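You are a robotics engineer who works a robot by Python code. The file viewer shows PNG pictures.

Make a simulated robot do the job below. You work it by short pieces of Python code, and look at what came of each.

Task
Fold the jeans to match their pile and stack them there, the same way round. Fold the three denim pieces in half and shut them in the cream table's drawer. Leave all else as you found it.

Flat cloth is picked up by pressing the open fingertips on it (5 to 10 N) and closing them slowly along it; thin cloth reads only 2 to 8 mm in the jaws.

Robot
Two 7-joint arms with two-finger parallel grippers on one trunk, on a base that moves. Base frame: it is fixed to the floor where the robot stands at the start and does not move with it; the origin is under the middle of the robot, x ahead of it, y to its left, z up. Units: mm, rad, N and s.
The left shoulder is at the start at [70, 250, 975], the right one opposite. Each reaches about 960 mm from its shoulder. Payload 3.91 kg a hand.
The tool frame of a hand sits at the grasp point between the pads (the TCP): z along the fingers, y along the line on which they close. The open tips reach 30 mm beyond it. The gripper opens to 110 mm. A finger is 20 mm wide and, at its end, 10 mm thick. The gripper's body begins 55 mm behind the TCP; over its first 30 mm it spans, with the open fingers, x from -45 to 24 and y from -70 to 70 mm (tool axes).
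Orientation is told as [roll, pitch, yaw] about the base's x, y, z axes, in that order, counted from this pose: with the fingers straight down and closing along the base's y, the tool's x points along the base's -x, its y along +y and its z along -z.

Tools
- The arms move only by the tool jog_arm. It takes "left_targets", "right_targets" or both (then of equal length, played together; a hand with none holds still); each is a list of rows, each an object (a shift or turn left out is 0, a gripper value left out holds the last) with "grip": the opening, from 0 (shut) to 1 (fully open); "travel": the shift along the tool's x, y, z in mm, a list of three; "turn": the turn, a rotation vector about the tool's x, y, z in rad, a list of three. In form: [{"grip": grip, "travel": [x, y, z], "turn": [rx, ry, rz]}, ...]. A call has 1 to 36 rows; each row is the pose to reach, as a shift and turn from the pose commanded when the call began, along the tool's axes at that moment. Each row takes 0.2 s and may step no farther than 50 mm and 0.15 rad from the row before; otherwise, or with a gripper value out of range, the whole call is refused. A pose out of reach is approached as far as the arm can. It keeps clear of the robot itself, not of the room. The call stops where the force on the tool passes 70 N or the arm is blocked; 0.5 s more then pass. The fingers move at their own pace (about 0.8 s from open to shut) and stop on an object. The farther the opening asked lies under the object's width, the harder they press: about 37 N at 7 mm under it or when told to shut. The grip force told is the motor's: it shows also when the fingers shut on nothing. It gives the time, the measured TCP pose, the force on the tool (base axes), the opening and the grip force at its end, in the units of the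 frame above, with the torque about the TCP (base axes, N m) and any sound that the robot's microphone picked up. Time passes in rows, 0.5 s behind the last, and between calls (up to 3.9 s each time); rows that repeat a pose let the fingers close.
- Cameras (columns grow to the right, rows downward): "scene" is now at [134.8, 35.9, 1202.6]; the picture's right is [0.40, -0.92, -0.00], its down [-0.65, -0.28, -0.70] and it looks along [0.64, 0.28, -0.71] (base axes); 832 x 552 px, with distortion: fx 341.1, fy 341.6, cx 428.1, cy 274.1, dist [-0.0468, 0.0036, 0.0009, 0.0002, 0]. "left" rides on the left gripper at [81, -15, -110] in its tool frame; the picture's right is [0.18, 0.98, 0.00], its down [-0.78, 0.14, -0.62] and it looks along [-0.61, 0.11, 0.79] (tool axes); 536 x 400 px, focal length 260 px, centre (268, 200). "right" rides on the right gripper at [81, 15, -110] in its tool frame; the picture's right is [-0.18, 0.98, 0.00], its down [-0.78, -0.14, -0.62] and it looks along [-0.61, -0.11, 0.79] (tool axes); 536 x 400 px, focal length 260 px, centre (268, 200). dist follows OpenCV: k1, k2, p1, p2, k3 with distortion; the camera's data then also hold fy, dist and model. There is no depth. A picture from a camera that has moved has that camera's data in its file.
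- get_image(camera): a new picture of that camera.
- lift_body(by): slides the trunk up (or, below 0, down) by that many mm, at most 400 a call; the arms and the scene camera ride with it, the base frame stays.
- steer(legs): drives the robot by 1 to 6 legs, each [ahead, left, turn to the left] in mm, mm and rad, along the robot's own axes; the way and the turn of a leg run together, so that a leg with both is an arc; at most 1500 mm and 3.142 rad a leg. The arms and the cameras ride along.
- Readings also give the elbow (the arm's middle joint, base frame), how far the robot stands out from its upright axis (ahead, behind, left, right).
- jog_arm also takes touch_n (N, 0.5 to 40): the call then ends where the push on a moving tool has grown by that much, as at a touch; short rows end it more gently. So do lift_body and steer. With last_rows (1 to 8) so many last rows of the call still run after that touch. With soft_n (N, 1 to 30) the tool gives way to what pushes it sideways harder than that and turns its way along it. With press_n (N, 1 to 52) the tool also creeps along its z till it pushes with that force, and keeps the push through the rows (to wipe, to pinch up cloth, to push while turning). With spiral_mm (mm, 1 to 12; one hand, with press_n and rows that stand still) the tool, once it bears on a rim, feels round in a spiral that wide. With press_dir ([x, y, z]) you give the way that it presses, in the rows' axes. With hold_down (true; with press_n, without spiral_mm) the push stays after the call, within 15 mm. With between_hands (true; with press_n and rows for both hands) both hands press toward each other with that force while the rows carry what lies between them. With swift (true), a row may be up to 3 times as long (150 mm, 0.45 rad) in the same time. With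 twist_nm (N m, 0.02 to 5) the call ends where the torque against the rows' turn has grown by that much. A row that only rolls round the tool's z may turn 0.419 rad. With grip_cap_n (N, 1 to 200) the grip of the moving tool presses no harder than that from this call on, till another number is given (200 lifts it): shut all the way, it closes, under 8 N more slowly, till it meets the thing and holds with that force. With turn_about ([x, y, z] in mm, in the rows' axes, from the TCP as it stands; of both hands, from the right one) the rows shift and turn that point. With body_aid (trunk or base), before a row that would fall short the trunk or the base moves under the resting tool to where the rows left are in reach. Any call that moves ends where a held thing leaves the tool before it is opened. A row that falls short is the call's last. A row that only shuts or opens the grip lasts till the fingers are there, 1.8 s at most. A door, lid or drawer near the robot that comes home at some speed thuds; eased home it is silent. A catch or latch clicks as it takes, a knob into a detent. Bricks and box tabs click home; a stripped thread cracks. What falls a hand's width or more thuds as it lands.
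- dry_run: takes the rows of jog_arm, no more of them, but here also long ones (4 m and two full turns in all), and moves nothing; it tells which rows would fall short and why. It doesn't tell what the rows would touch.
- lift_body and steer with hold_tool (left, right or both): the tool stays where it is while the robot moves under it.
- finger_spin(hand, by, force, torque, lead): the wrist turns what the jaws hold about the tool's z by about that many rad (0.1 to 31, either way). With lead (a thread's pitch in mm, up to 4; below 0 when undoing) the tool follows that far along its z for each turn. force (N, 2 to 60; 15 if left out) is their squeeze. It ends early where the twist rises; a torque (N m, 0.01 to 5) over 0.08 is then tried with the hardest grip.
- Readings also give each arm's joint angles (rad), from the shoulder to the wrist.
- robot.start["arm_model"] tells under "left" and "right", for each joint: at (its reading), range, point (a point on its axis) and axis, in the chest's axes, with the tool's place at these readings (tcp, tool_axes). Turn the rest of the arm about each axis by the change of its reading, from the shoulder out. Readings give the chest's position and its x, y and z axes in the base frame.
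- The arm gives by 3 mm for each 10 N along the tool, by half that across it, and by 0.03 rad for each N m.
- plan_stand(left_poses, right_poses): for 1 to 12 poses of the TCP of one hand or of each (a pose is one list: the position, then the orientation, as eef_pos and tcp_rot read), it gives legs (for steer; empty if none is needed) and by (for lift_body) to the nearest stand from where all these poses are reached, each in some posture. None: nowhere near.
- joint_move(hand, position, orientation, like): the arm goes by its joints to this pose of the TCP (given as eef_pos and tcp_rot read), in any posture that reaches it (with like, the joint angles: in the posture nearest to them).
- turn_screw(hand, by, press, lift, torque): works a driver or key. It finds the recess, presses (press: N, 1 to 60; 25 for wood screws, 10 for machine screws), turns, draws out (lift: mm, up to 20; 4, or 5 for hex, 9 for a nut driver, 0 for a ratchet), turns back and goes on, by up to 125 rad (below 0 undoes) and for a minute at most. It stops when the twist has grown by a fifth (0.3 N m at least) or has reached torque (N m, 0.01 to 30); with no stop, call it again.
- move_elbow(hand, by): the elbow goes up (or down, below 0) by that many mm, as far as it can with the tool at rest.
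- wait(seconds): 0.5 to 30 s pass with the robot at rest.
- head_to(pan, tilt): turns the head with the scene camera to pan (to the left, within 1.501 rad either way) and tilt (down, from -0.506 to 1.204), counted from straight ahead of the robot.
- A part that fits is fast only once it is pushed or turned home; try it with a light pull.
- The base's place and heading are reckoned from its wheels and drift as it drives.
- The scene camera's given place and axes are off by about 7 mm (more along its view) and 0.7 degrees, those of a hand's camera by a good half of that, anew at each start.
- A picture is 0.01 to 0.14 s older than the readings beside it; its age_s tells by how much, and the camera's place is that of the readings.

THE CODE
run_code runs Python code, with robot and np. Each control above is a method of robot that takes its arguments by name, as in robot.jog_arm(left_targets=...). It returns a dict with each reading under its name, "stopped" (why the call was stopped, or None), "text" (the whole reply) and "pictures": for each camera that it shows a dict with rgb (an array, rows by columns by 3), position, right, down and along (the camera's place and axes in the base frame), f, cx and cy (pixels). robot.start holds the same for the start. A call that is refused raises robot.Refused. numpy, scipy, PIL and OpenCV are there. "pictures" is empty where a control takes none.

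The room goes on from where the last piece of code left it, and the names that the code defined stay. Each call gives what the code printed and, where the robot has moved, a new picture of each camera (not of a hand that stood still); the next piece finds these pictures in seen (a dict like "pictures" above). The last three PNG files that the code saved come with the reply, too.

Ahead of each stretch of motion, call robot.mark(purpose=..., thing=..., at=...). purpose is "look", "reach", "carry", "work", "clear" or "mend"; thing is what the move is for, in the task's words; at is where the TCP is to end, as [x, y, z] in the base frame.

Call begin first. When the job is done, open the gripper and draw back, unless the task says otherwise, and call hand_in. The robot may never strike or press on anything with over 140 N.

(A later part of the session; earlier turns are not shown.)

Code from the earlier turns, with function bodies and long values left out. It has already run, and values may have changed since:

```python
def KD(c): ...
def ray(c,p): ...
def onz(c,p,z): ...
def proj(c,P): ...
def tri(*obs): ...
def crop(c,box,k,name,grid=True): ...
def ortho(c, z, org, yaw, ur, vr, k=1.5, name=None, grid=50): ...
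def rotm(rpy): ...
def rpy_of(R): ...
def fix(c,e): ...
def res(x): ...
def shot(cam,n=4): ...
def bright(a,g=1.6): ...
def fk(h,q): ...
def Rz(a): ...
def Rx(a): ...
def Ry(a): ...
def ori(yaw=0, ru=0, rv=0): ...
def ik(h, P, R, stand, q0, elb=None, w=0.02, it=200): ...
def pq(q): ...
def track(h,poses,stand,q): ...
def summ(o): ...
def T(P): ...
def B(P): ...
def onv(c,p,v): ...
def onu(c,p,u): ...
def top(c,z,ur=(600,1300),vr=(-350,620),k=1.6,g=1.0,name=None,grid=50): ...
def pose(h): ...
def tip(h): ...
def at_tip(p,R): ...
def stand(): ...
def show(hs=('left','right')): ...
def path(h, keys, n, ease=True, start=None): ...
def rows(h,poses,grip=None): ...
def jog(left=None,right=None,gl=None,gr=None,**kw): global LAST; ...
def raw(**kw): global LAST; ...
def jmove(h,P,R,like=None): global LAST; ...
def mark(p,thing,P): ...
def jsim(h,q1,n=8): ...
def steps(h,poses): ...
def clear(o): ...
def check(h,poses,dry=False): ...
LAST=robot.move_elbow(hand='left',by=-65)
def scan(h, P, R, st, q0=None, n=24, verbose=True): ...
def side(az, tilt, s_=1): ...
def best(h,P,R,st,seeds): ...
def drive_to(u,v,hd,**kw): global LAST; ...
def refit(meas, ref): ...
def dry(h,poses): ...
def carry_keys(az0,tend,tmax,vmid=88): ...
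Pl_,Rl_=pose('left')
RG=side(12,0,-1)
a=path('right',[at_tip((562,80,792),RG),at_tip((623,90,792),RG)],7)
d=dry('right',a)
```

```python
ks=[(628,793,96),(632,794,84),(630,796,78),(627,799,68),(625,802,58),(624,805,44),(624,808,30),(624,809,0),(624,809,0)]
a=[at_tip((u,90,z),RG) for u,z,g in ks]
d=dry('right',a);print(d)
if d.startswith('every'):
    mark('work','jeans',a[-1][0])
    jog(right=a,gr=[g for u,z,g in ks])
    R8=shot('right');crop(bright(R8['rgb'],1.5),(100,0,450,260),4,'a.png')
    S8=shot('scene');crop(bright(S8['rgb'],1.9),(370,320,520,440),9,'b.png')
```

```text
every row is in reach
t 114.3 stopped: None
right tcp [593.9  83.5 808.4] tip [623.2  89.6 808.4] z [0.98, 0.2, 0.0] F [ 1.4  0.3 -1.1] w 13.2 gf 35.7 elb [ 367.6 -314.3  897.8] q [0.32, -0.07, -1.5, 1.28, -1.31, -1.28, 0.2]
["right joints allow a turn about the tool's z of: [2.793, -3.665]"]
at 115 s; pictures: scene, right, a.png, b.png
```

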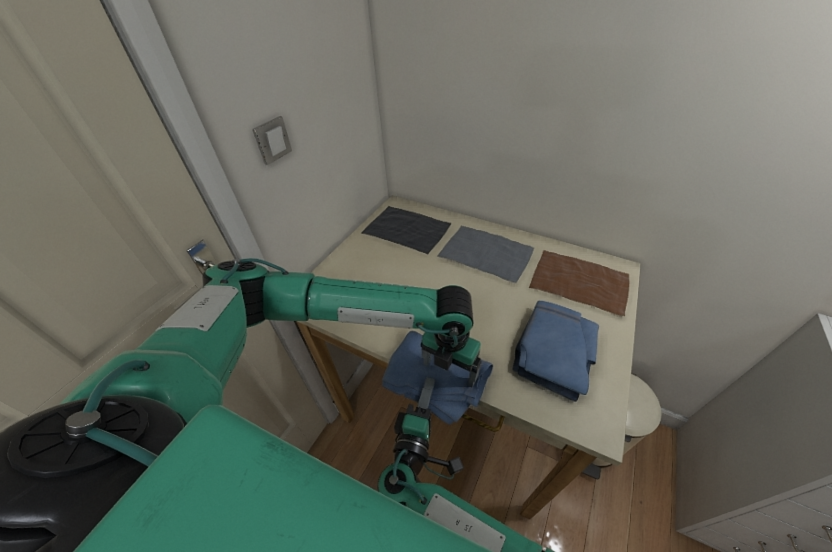

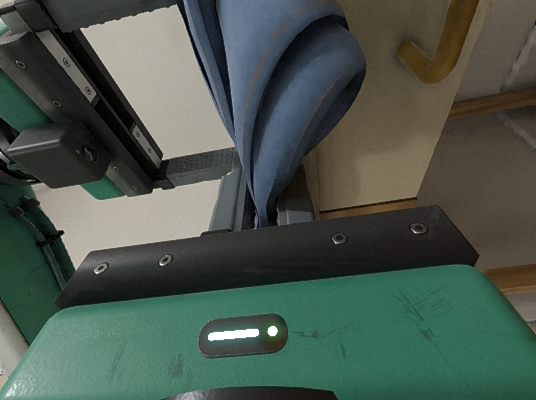

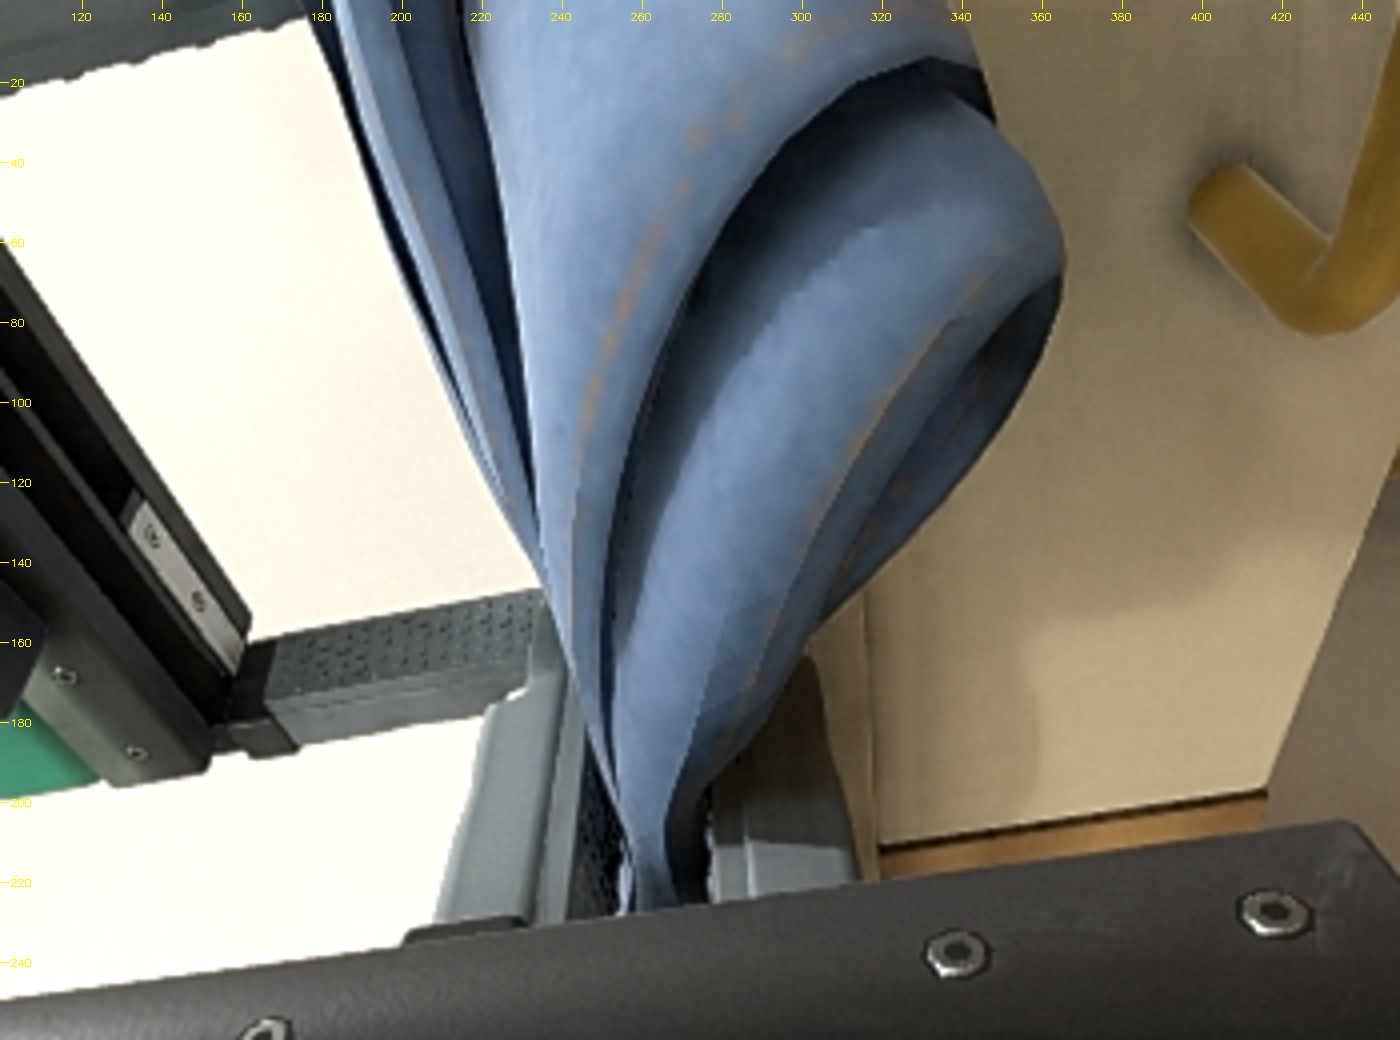

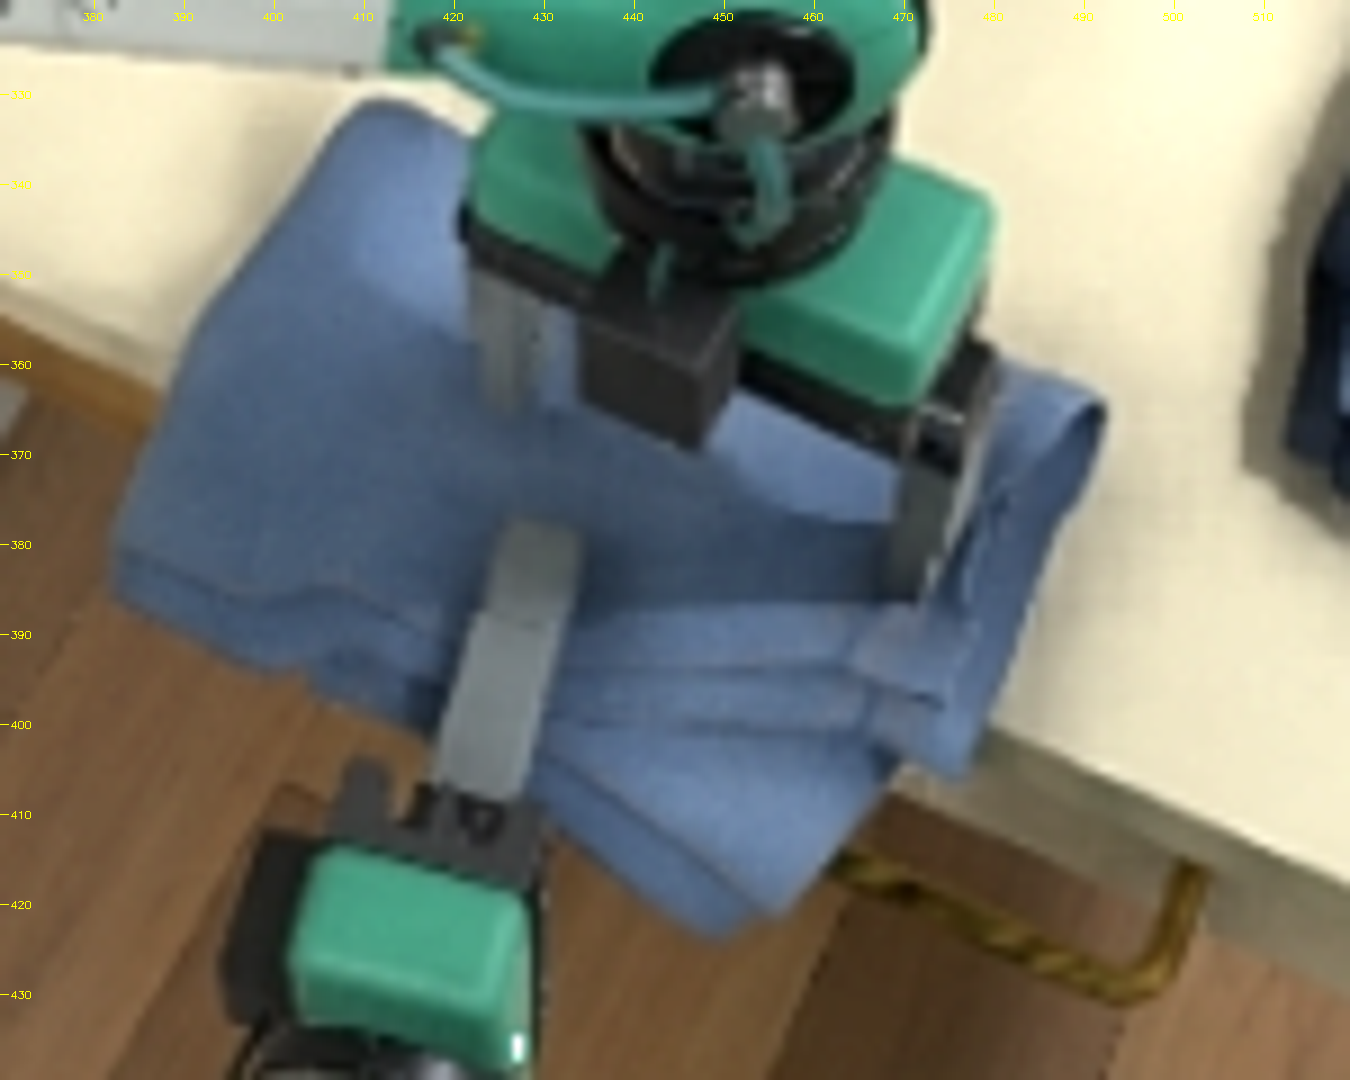

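```python
def Rk(yaw,tl): return Rz(np.radians(yaw))@side(0,tl,1)@side(0,0,1).T@side(12,0,-1)
Pl_,Rl_=pose('left')
a=path('left',[(Pl_+[3,5,45],Rl_),(Pl_+[50,120,90],Rl_),at_tip((730,340,930),ori(178,0,0))],11)
check('left',a);mark('clear','jeans',a[-1][0]);jog(left=a)
ks=[at_tip((716-93*np.cos(np.radians(tl)),90-10*tl/70,809+100*np.sin(np.radians(tl))),Rk(12*(tl/70)**2,tl)) for tl in np.linspace(0,70,8)[1:]]
b=path('right',ks,13);print(steps('right',b));d=dry('right',b);print(d)
if d.startswith('every'):
    mark('carry','jeans',at_tip((833,-155,865),Rk(91,28))[0]);jog(right=b)
    R8=shot('right');crop(bright(R8['rgb'],1.5),(100,0,450,260),3,'a.png')
    S8=shot('scene');crop(bright(S8['rgb'],1.9),(350,260,620,440),5,'b.png')
    L8=shot('left')
```

```text
left (45.2, 0.002) elb v 389..485 z 1114..1199 u 392..482 err 0.0 marg 0.50 q0 [1.02, 0.71, -1.45, 1.88, -2.03, 1.47, 1.09] q1 [1.16, 1.09, -1.32, 1.61, -1.76, 1.46, 0.42] handle 114 wall 52 table 220 | 
t 118.5 stopped: None
left tcp [729.4 338.1 959. ] tip [729.3 338.3 929. ] z [-0.0, 0.01, -1.0] F [ 0.2 -0.4 -0.6] w 100.0 gf 0.1 elb [ 391.1  484.5 1196.1] q [1.15, 1.09, -1.31, 1.62, -1.78, 1.47, 0.44]
["left joints allow a turn about the tool's z of: [3.316, -2.618]"]
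(15.2, 0.12)
every row is in reach
t 121.6 stopped: None
right tcp [674.8  71.7 931. ] tip [683.4  80.  903.5] z [0.29, 0.28, -0.92] F [-0.3  0.2 -1.7] w 12.8 gf 38.0 elb [ 445.7 -267.9  943.2] q [0.52, -0.19, -0.86, 1.62, 0.2, -1.68, -0.81]
["right joints allow a turn about the tool's z of: [0.0, -3.316]"]
at 124 s; pictures: scene, right, left, a.png, b.png
```

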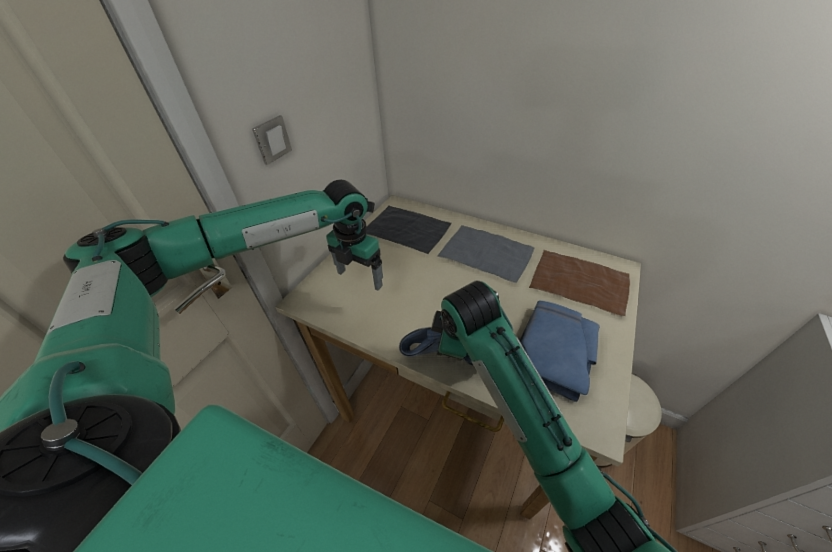

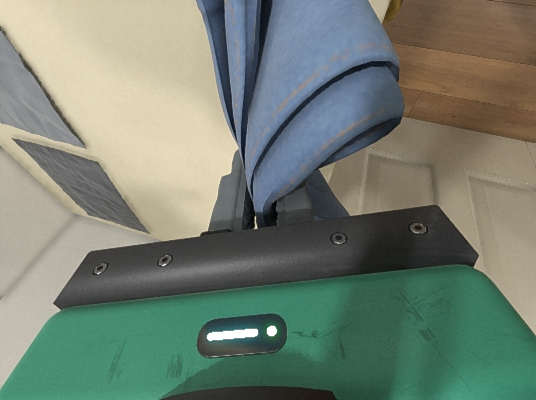

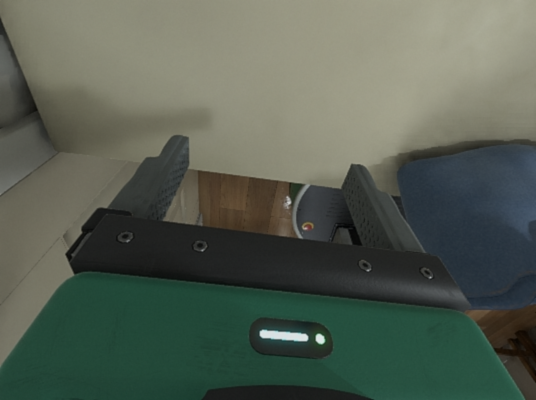

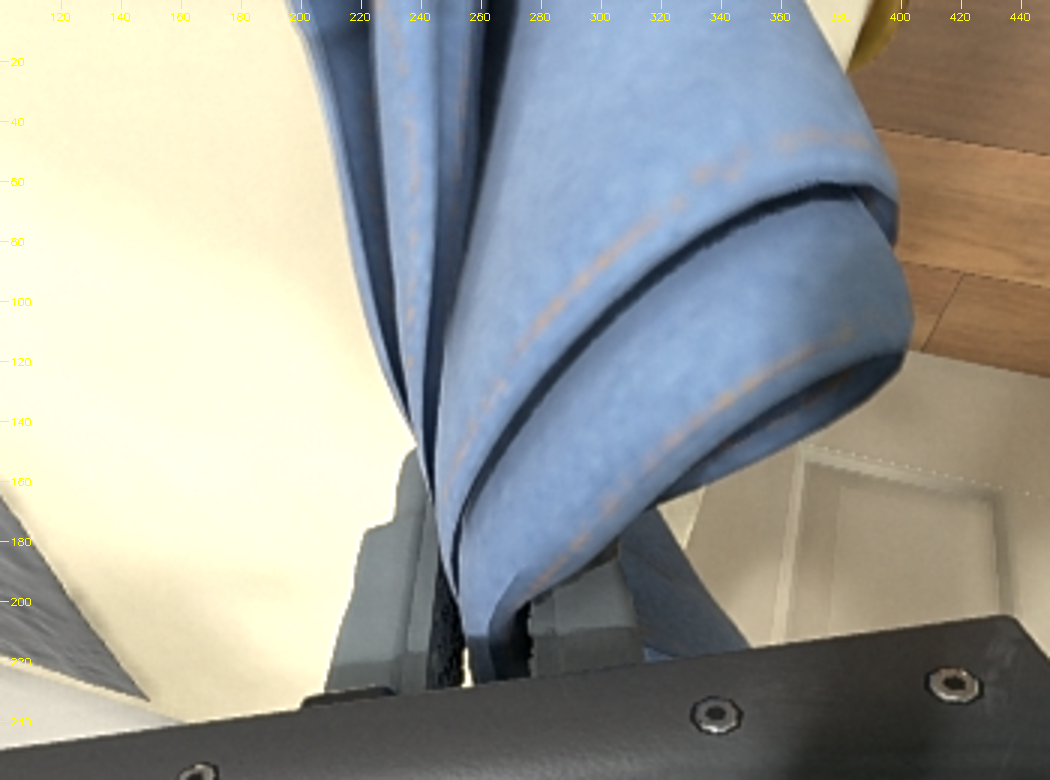

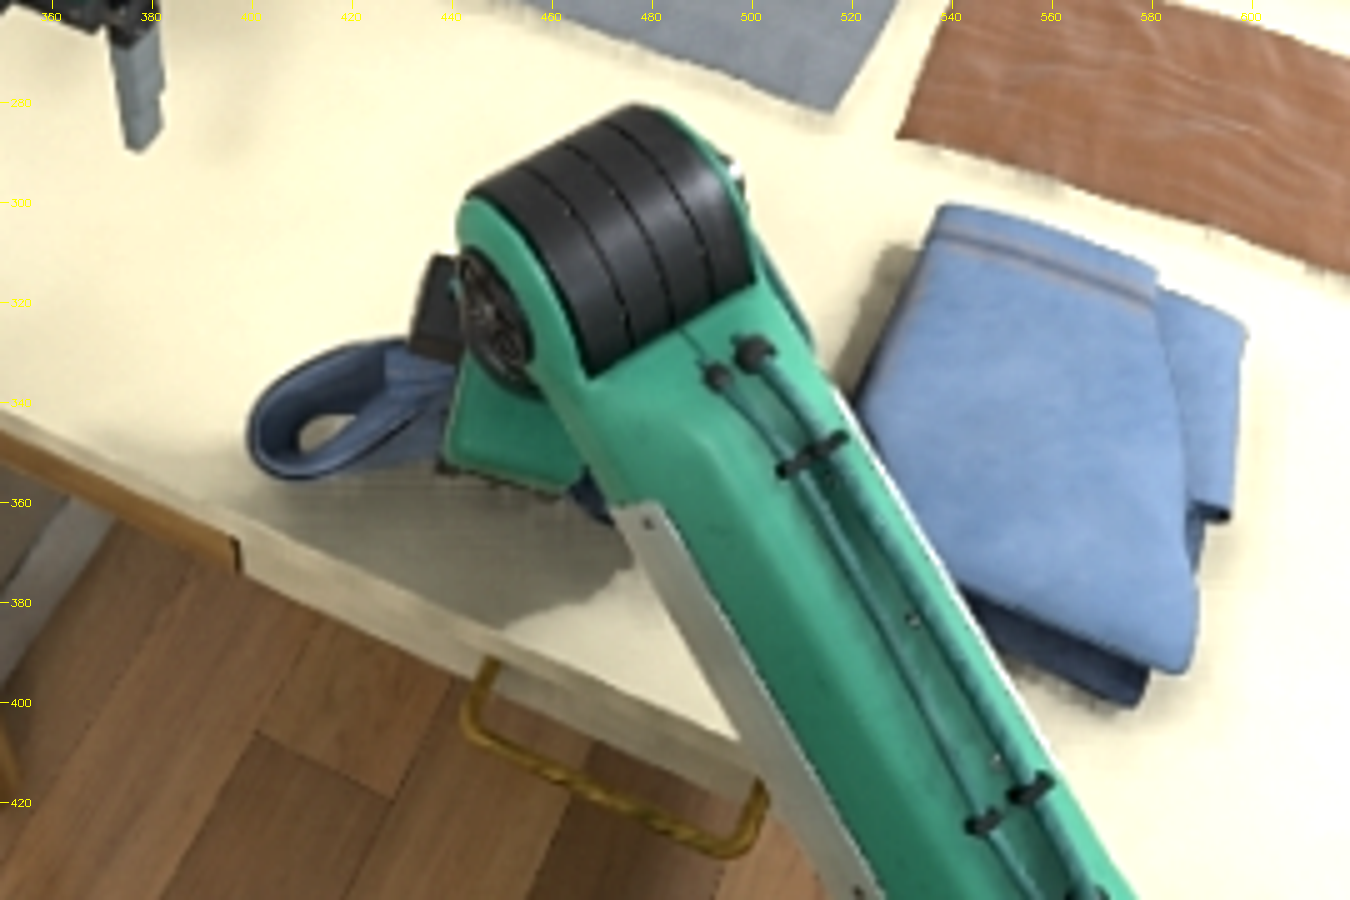

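```python
top(S8,840,(680,1000),(-280,0),3,1.8,'c.png')
ks=[at_tip((705,68,945),Rk(25,72)),at_tip((765,15,966),Rk(55,72)),at_tip((832,-70,968),Rk(91,72))]
b=path('right',ks,16);print(steps('right',b));d=dry('right',b);print(d)
if d.startswith('every'):
    jog(right=b)
    R8=shot('right');crop(bright(R8['rgb'],1.3),(0,0,536,260),3,'a.png')
    S8=shot('scene');crop(bright(S8['rgb'],1.9),(430,220,680,440),5,'b.png')
```

```text
(18.6, 0.107)
every row is in reach
t 128.7 stopped: None
right tcp [838.9 -79.5 995.3] tip [832.4 -70.4 967.5] z [-0.22, 0.3, -0.93] F [ 0.3  0.  -2.2] w 12.8 gf 37.1 elb [ 594.  -361.6 1080.1] q [1.03, 0.06, -0.76, 1.1, 1.09, -1.82, -2.38]
["right joints allow a turn about the tool's z of: [5.585, -0.524]"]
at 130 s; pictures: scene, right, c.png, a.png, b.png
```

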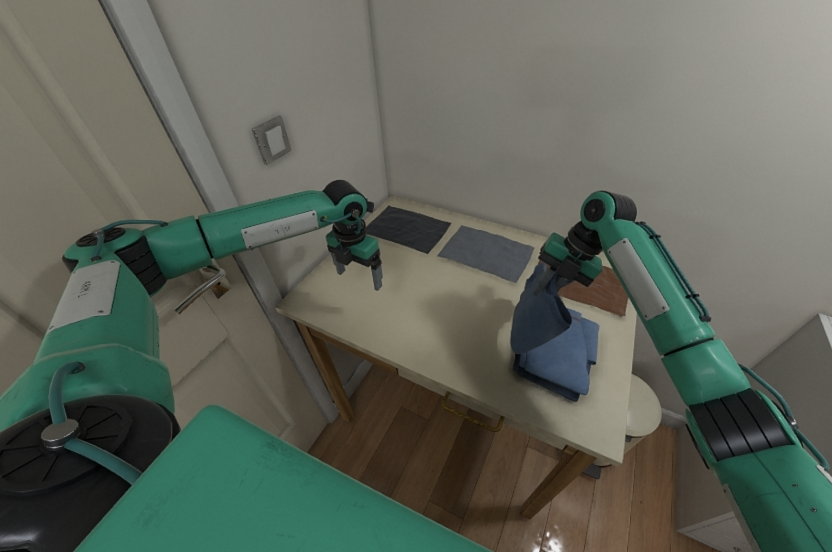

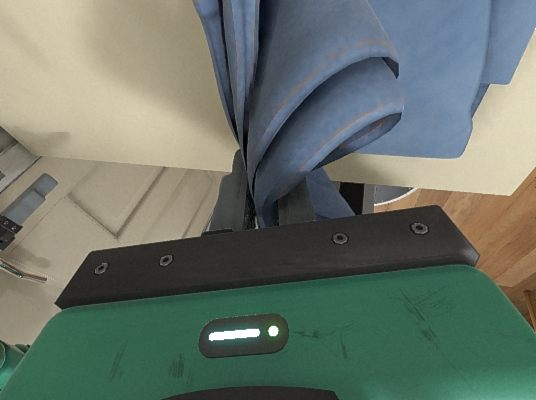

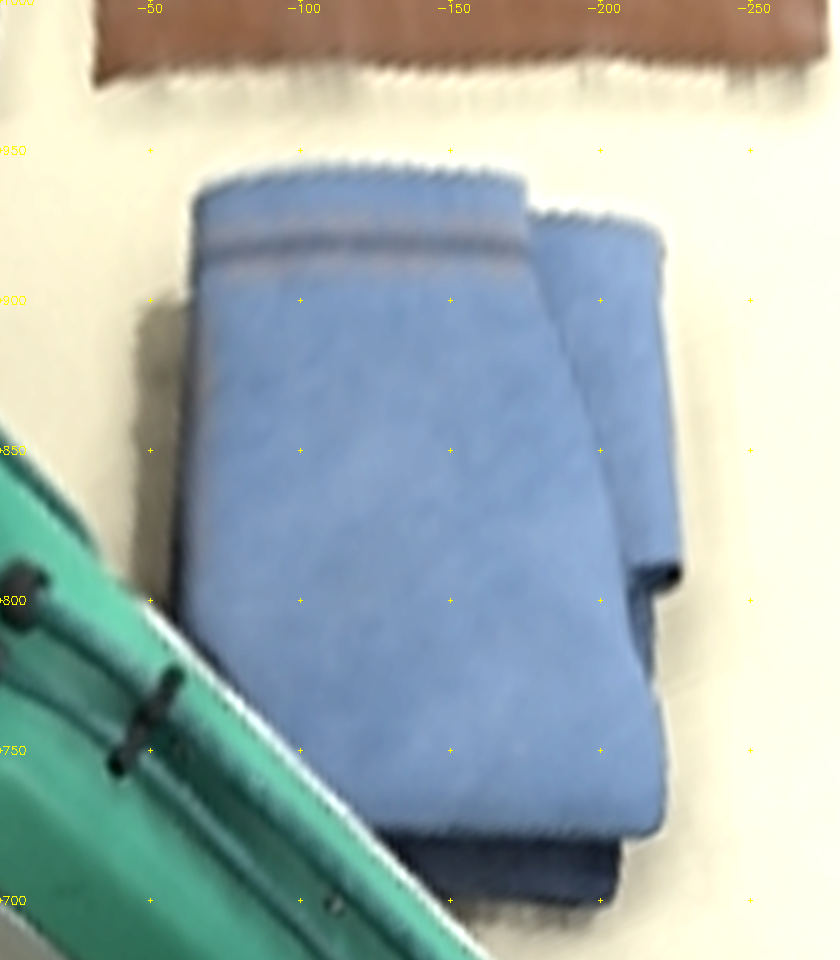

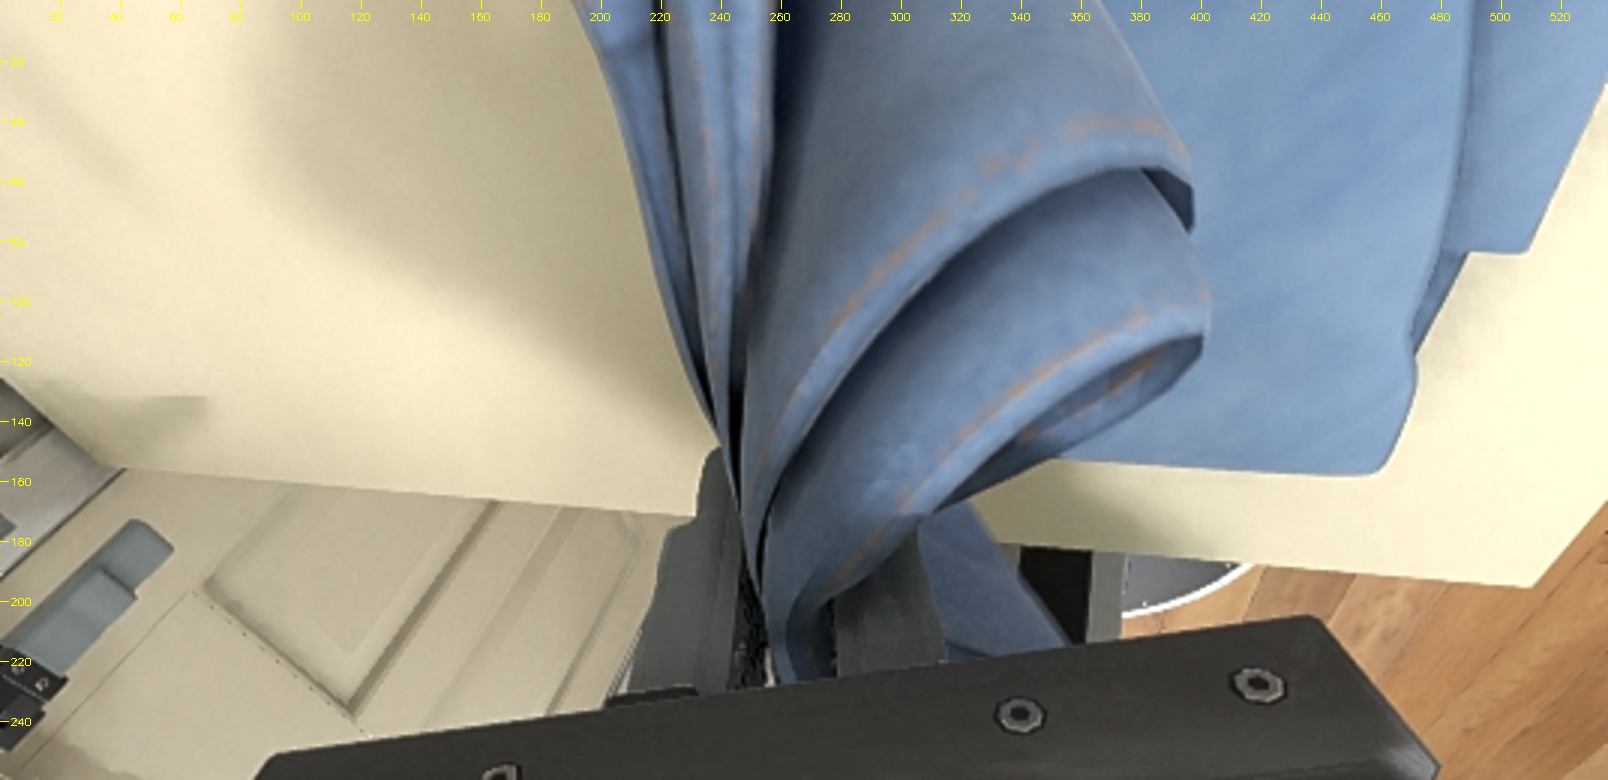

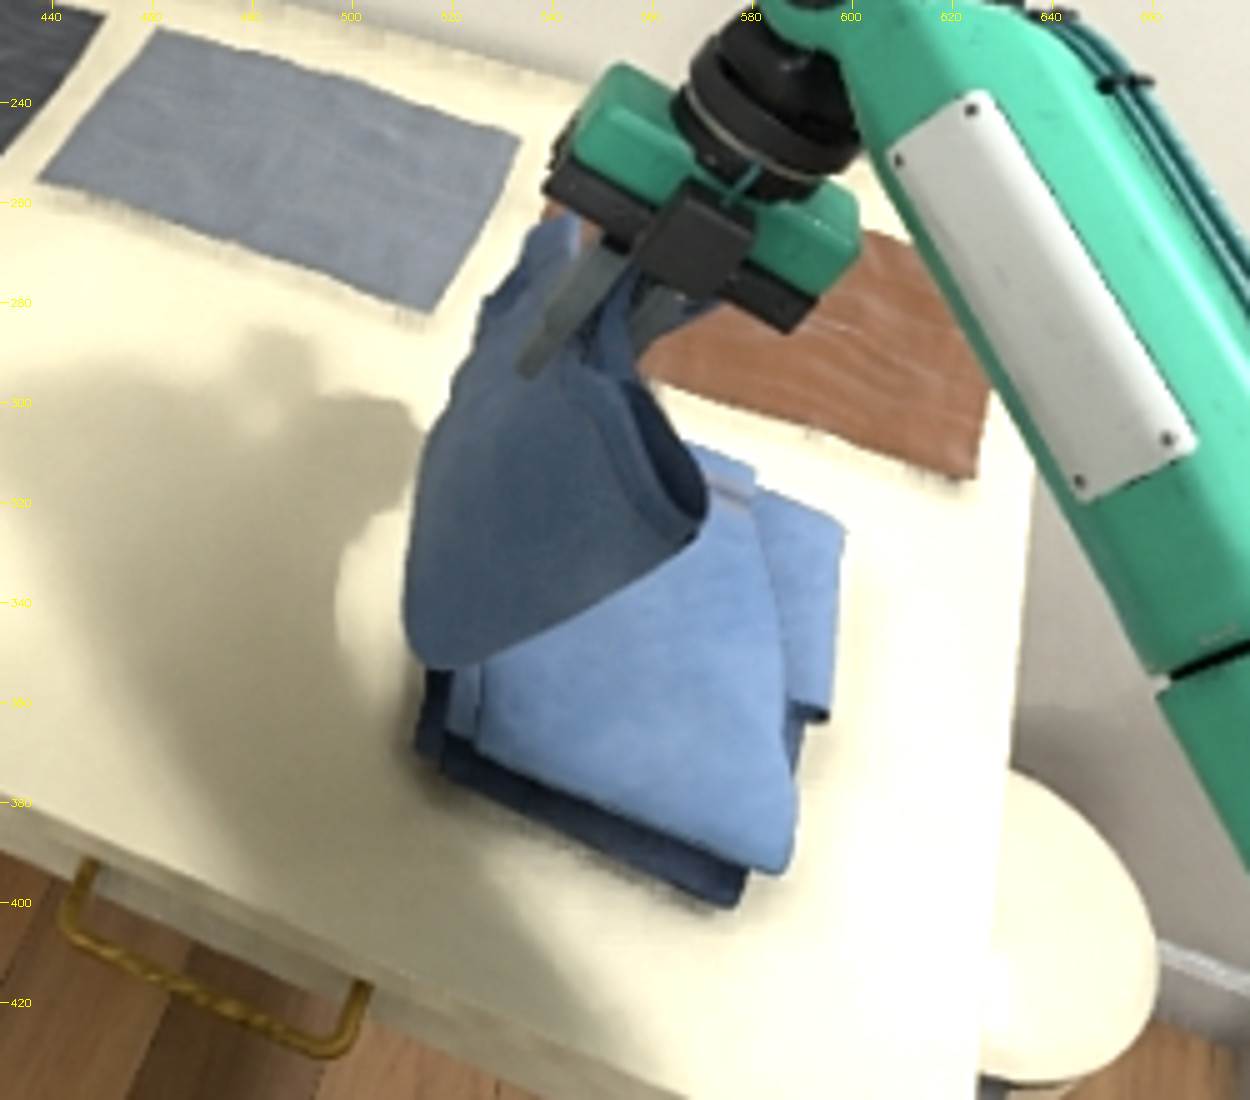

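```python
ks=[at_tip((832,-92,940),Rk(91,61)),at_tip((833,-128,903),Rk(91,46)),at_tip((833,-157,868),Rk(91,30))]
b=path('right',ks,14);print(steps('right',b));print(dry('right',b))
st=stand()
for dz in (0,-40,-70,-100):
    s2=(st[0],st[1],st[2],st[3]+dz)
    tr=track('right',[pose('right')]+b,s2,LAST['right_joint angles']);print(dz,summ(tr),clear(tr),[round(float(x[3]),2) for x in tr])
```

```text
(15.1, 0.065)
every row is in reach
0 elb v -443..-358 z 992..1084 u 523..598 err 0.1 marg 0.00 q0 [1.03, 0.05, -0.76, 1.08, 1.09, -1.82, -2.38] q1 [0.73, 0.25, -0.51, 0.97, 1.57, -1.54, -3.0] handle 724 wall 353 table 135 [0.19, 0.21, 0.23, 0.25, 0.28, 0.31, 0.34, 0.36, 0.3, 0.24, 0.19, 0.13, 0.08, 0.03, 0.0]
-40 elb v -432..-357 z 954..1060 u 524..606 err 0.0 marg 0.09 q0 [1.08, 0.05, -0.74, 1.1, 1.11, -1.88, -2.34] q1 [0.72, 0.22, -0.39, 1.06, 1.48, -1.62, -2.91] handle 724 wall 353 table 123 [0.13, 0.15, 0.17, 0.2, 0.22, 0.25, 0.28, 0.31, 0.33, 0.32, 0.26, 0.21, 0.16, 0.12, 0.09]
-70 elb v -434..-355 z 928..1043 u 527..612 err 0.1 marg 0.09 q0 [1.11, 0.05, -0.72, 1.11, 1.13, -1.92, -2.31] q1 [0.73, 0.22, -0.37, 1.12, 1.48, -1.65, -2.84] handle 724 wall 353 table 107 [0.09, 0.11, 0.13, 0.15, 0.18, 0.21, 0.24, 0.26, 0.29, 0.31, 0.32, 0.27, 0.23, 0.19, 0.16]
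-100 elb v -434..-352 z 902..1028 u 532..618 err 0.2 marg 0.05 q0 [1.15, 0.04, -0.7, 1.12, 1.15, -1.95, -2.29] q1 [0.75, 0.22, -0.35, 1.17, 1.48, -1.68, -2.78] handle 724 wall 353 table 91 [0.05, 0.07, 0.09, 0.11, 0.14, 0.17, 0.2, 0.22, 0.25, 0.27, 0.29, 0.3, 0.28, 0.25, 0.22]
at 130 s; pictures: scene
```

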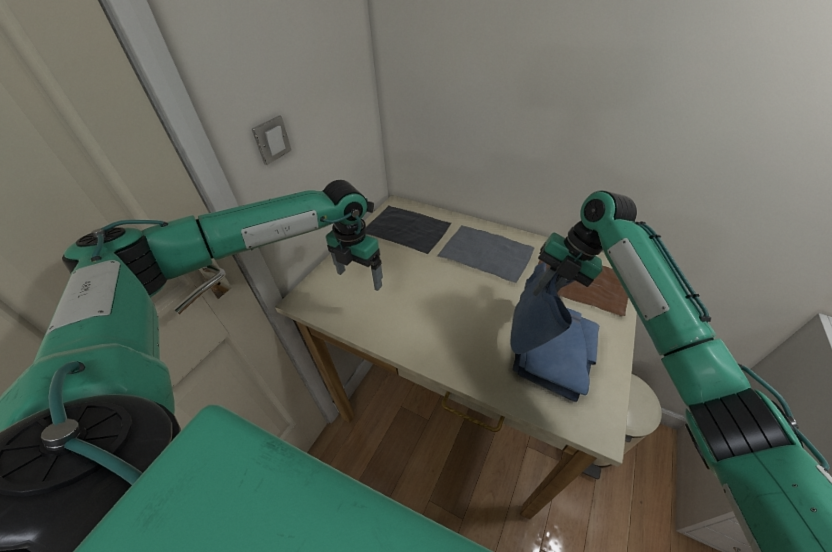

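```python
jog(right=b[:9])
R8=shot('right');crop(bright(R8['rgb'],1.3),(0,0,536,260),3,'a.png')
S8=shot('scene');crop(bright(S8['rgb'],1.9),(470,250,680,440),6,'b.png')
```

```text
t 132.4 stopped: None
right tcp [ 840.3 -154.3  917.5] tip [ 833.8 -133.3  897.1] z [-0.22, 0.7, -0.68] F [ 0.8  0.3 -1.1] w 12.6 gf 36.5 elb [ 536.5 -426.2 1007. ] q [0.78, 0.21, -0.53, 1.11, 1.32, -1.6, -2.76]
["right joints allow a turn about the tool's z of: [6.109, -0.175]"]
at 133 s; pictures: scene, right, a.png, b.png
```

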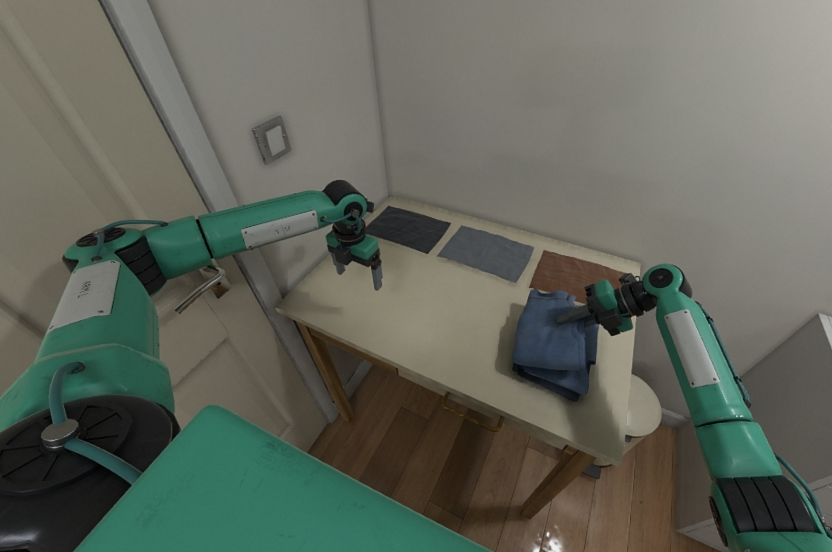

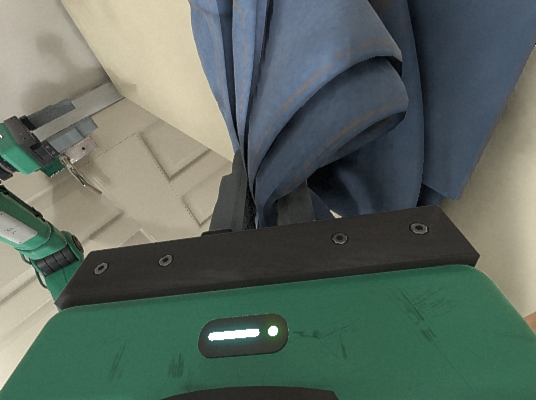

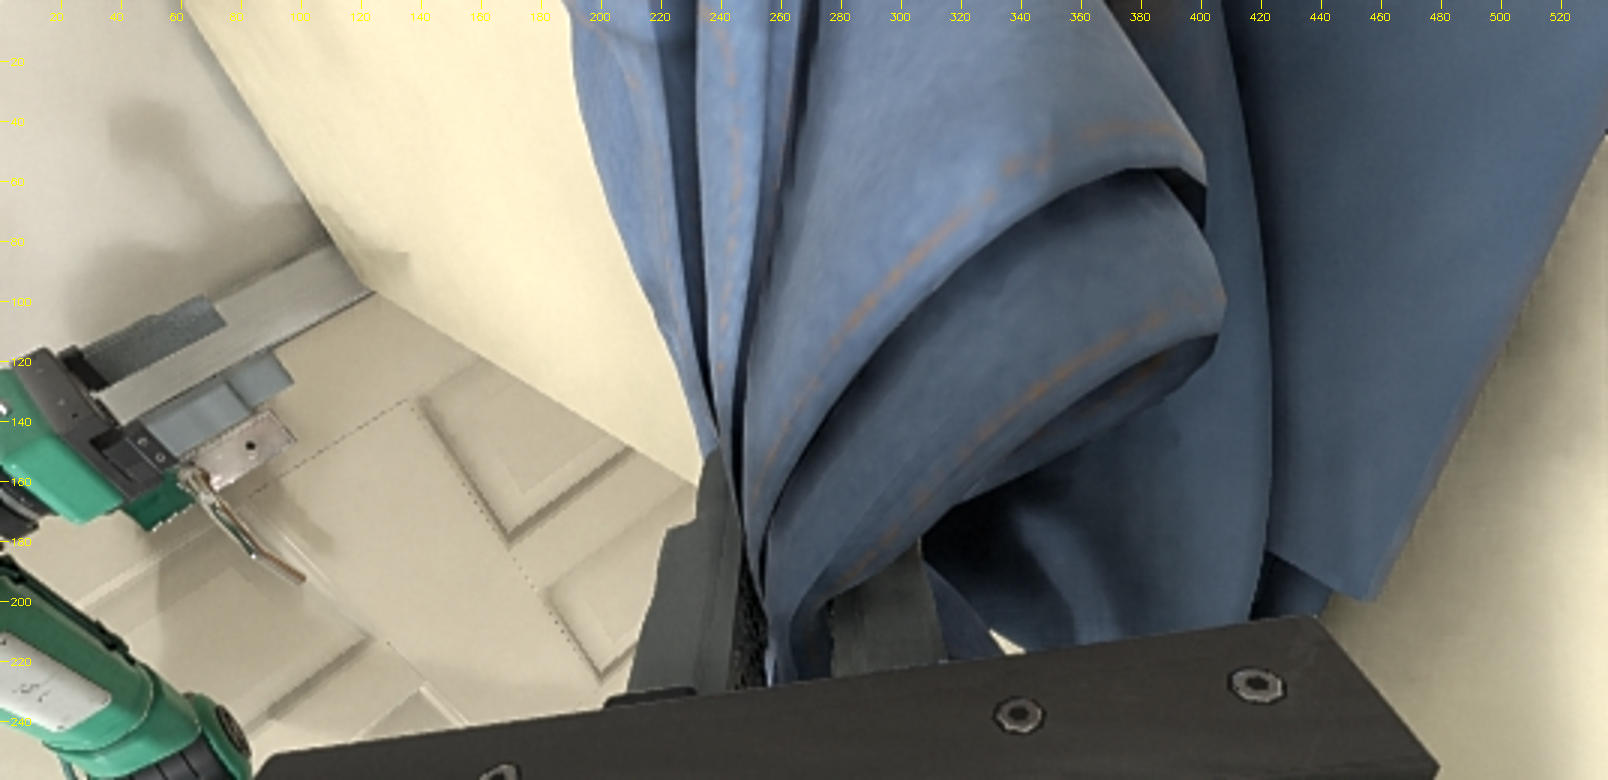

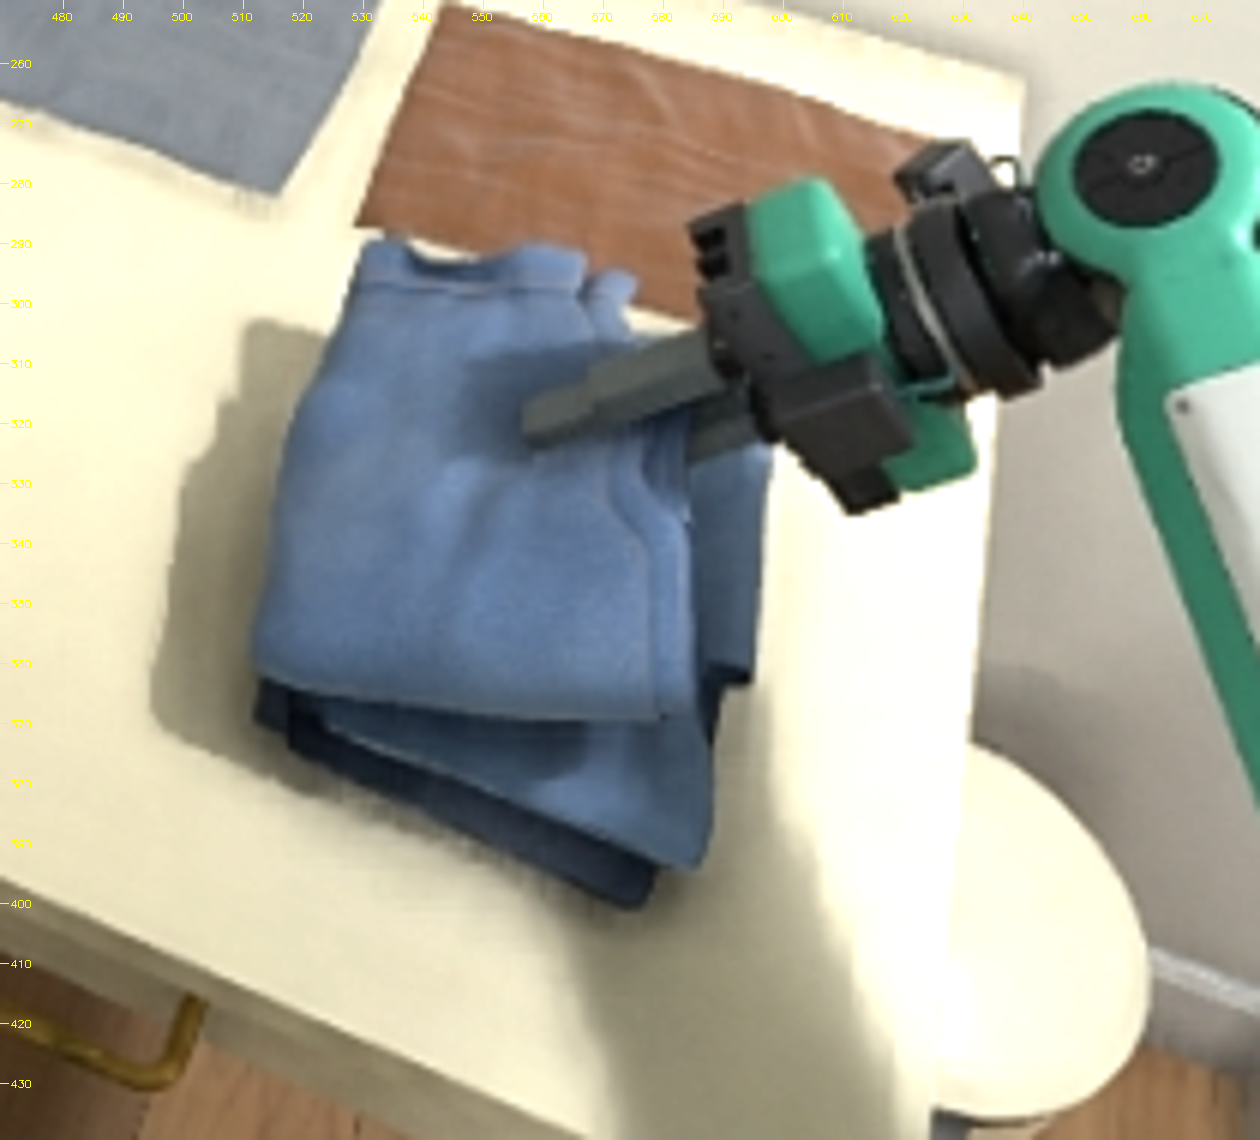

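```python
b=path('right',[at_tip((832,-157,869),Rk(91,30))],6);print(dry('right',b))
jog(right=b)
R8=shot('right');crop(bright(R8['rgb'],1.3),(0,0,536,260),3,'a.png')
S8=shot('scene');crop(bright(S8['rgb'],1.9),(470,250,680,440),6,'b.png');top(S8,865,(660,1000),(-300,0),3,1.8,'c.png');
```

```text
every row is in reach
t 134.6 stopped: None
right tcp [ 839.2 -182.2  883.3] tip [ 832.4 -156.8  868.7] z [-0.23, 0.84, -0.49] F [ 1.1  1.7 -0.9] w 12.6 gf 36.8 elb [ 517.7 -429.7  988. ] q [0.71, 0.21, -0.41, 0.97, 1.48, -1.58, -3.01]
["right joints allow a turn about the tool's z of: [5.934, 0.0]"]
at 136 s; pictures: scene, right, a.png, b.png, c.png
```

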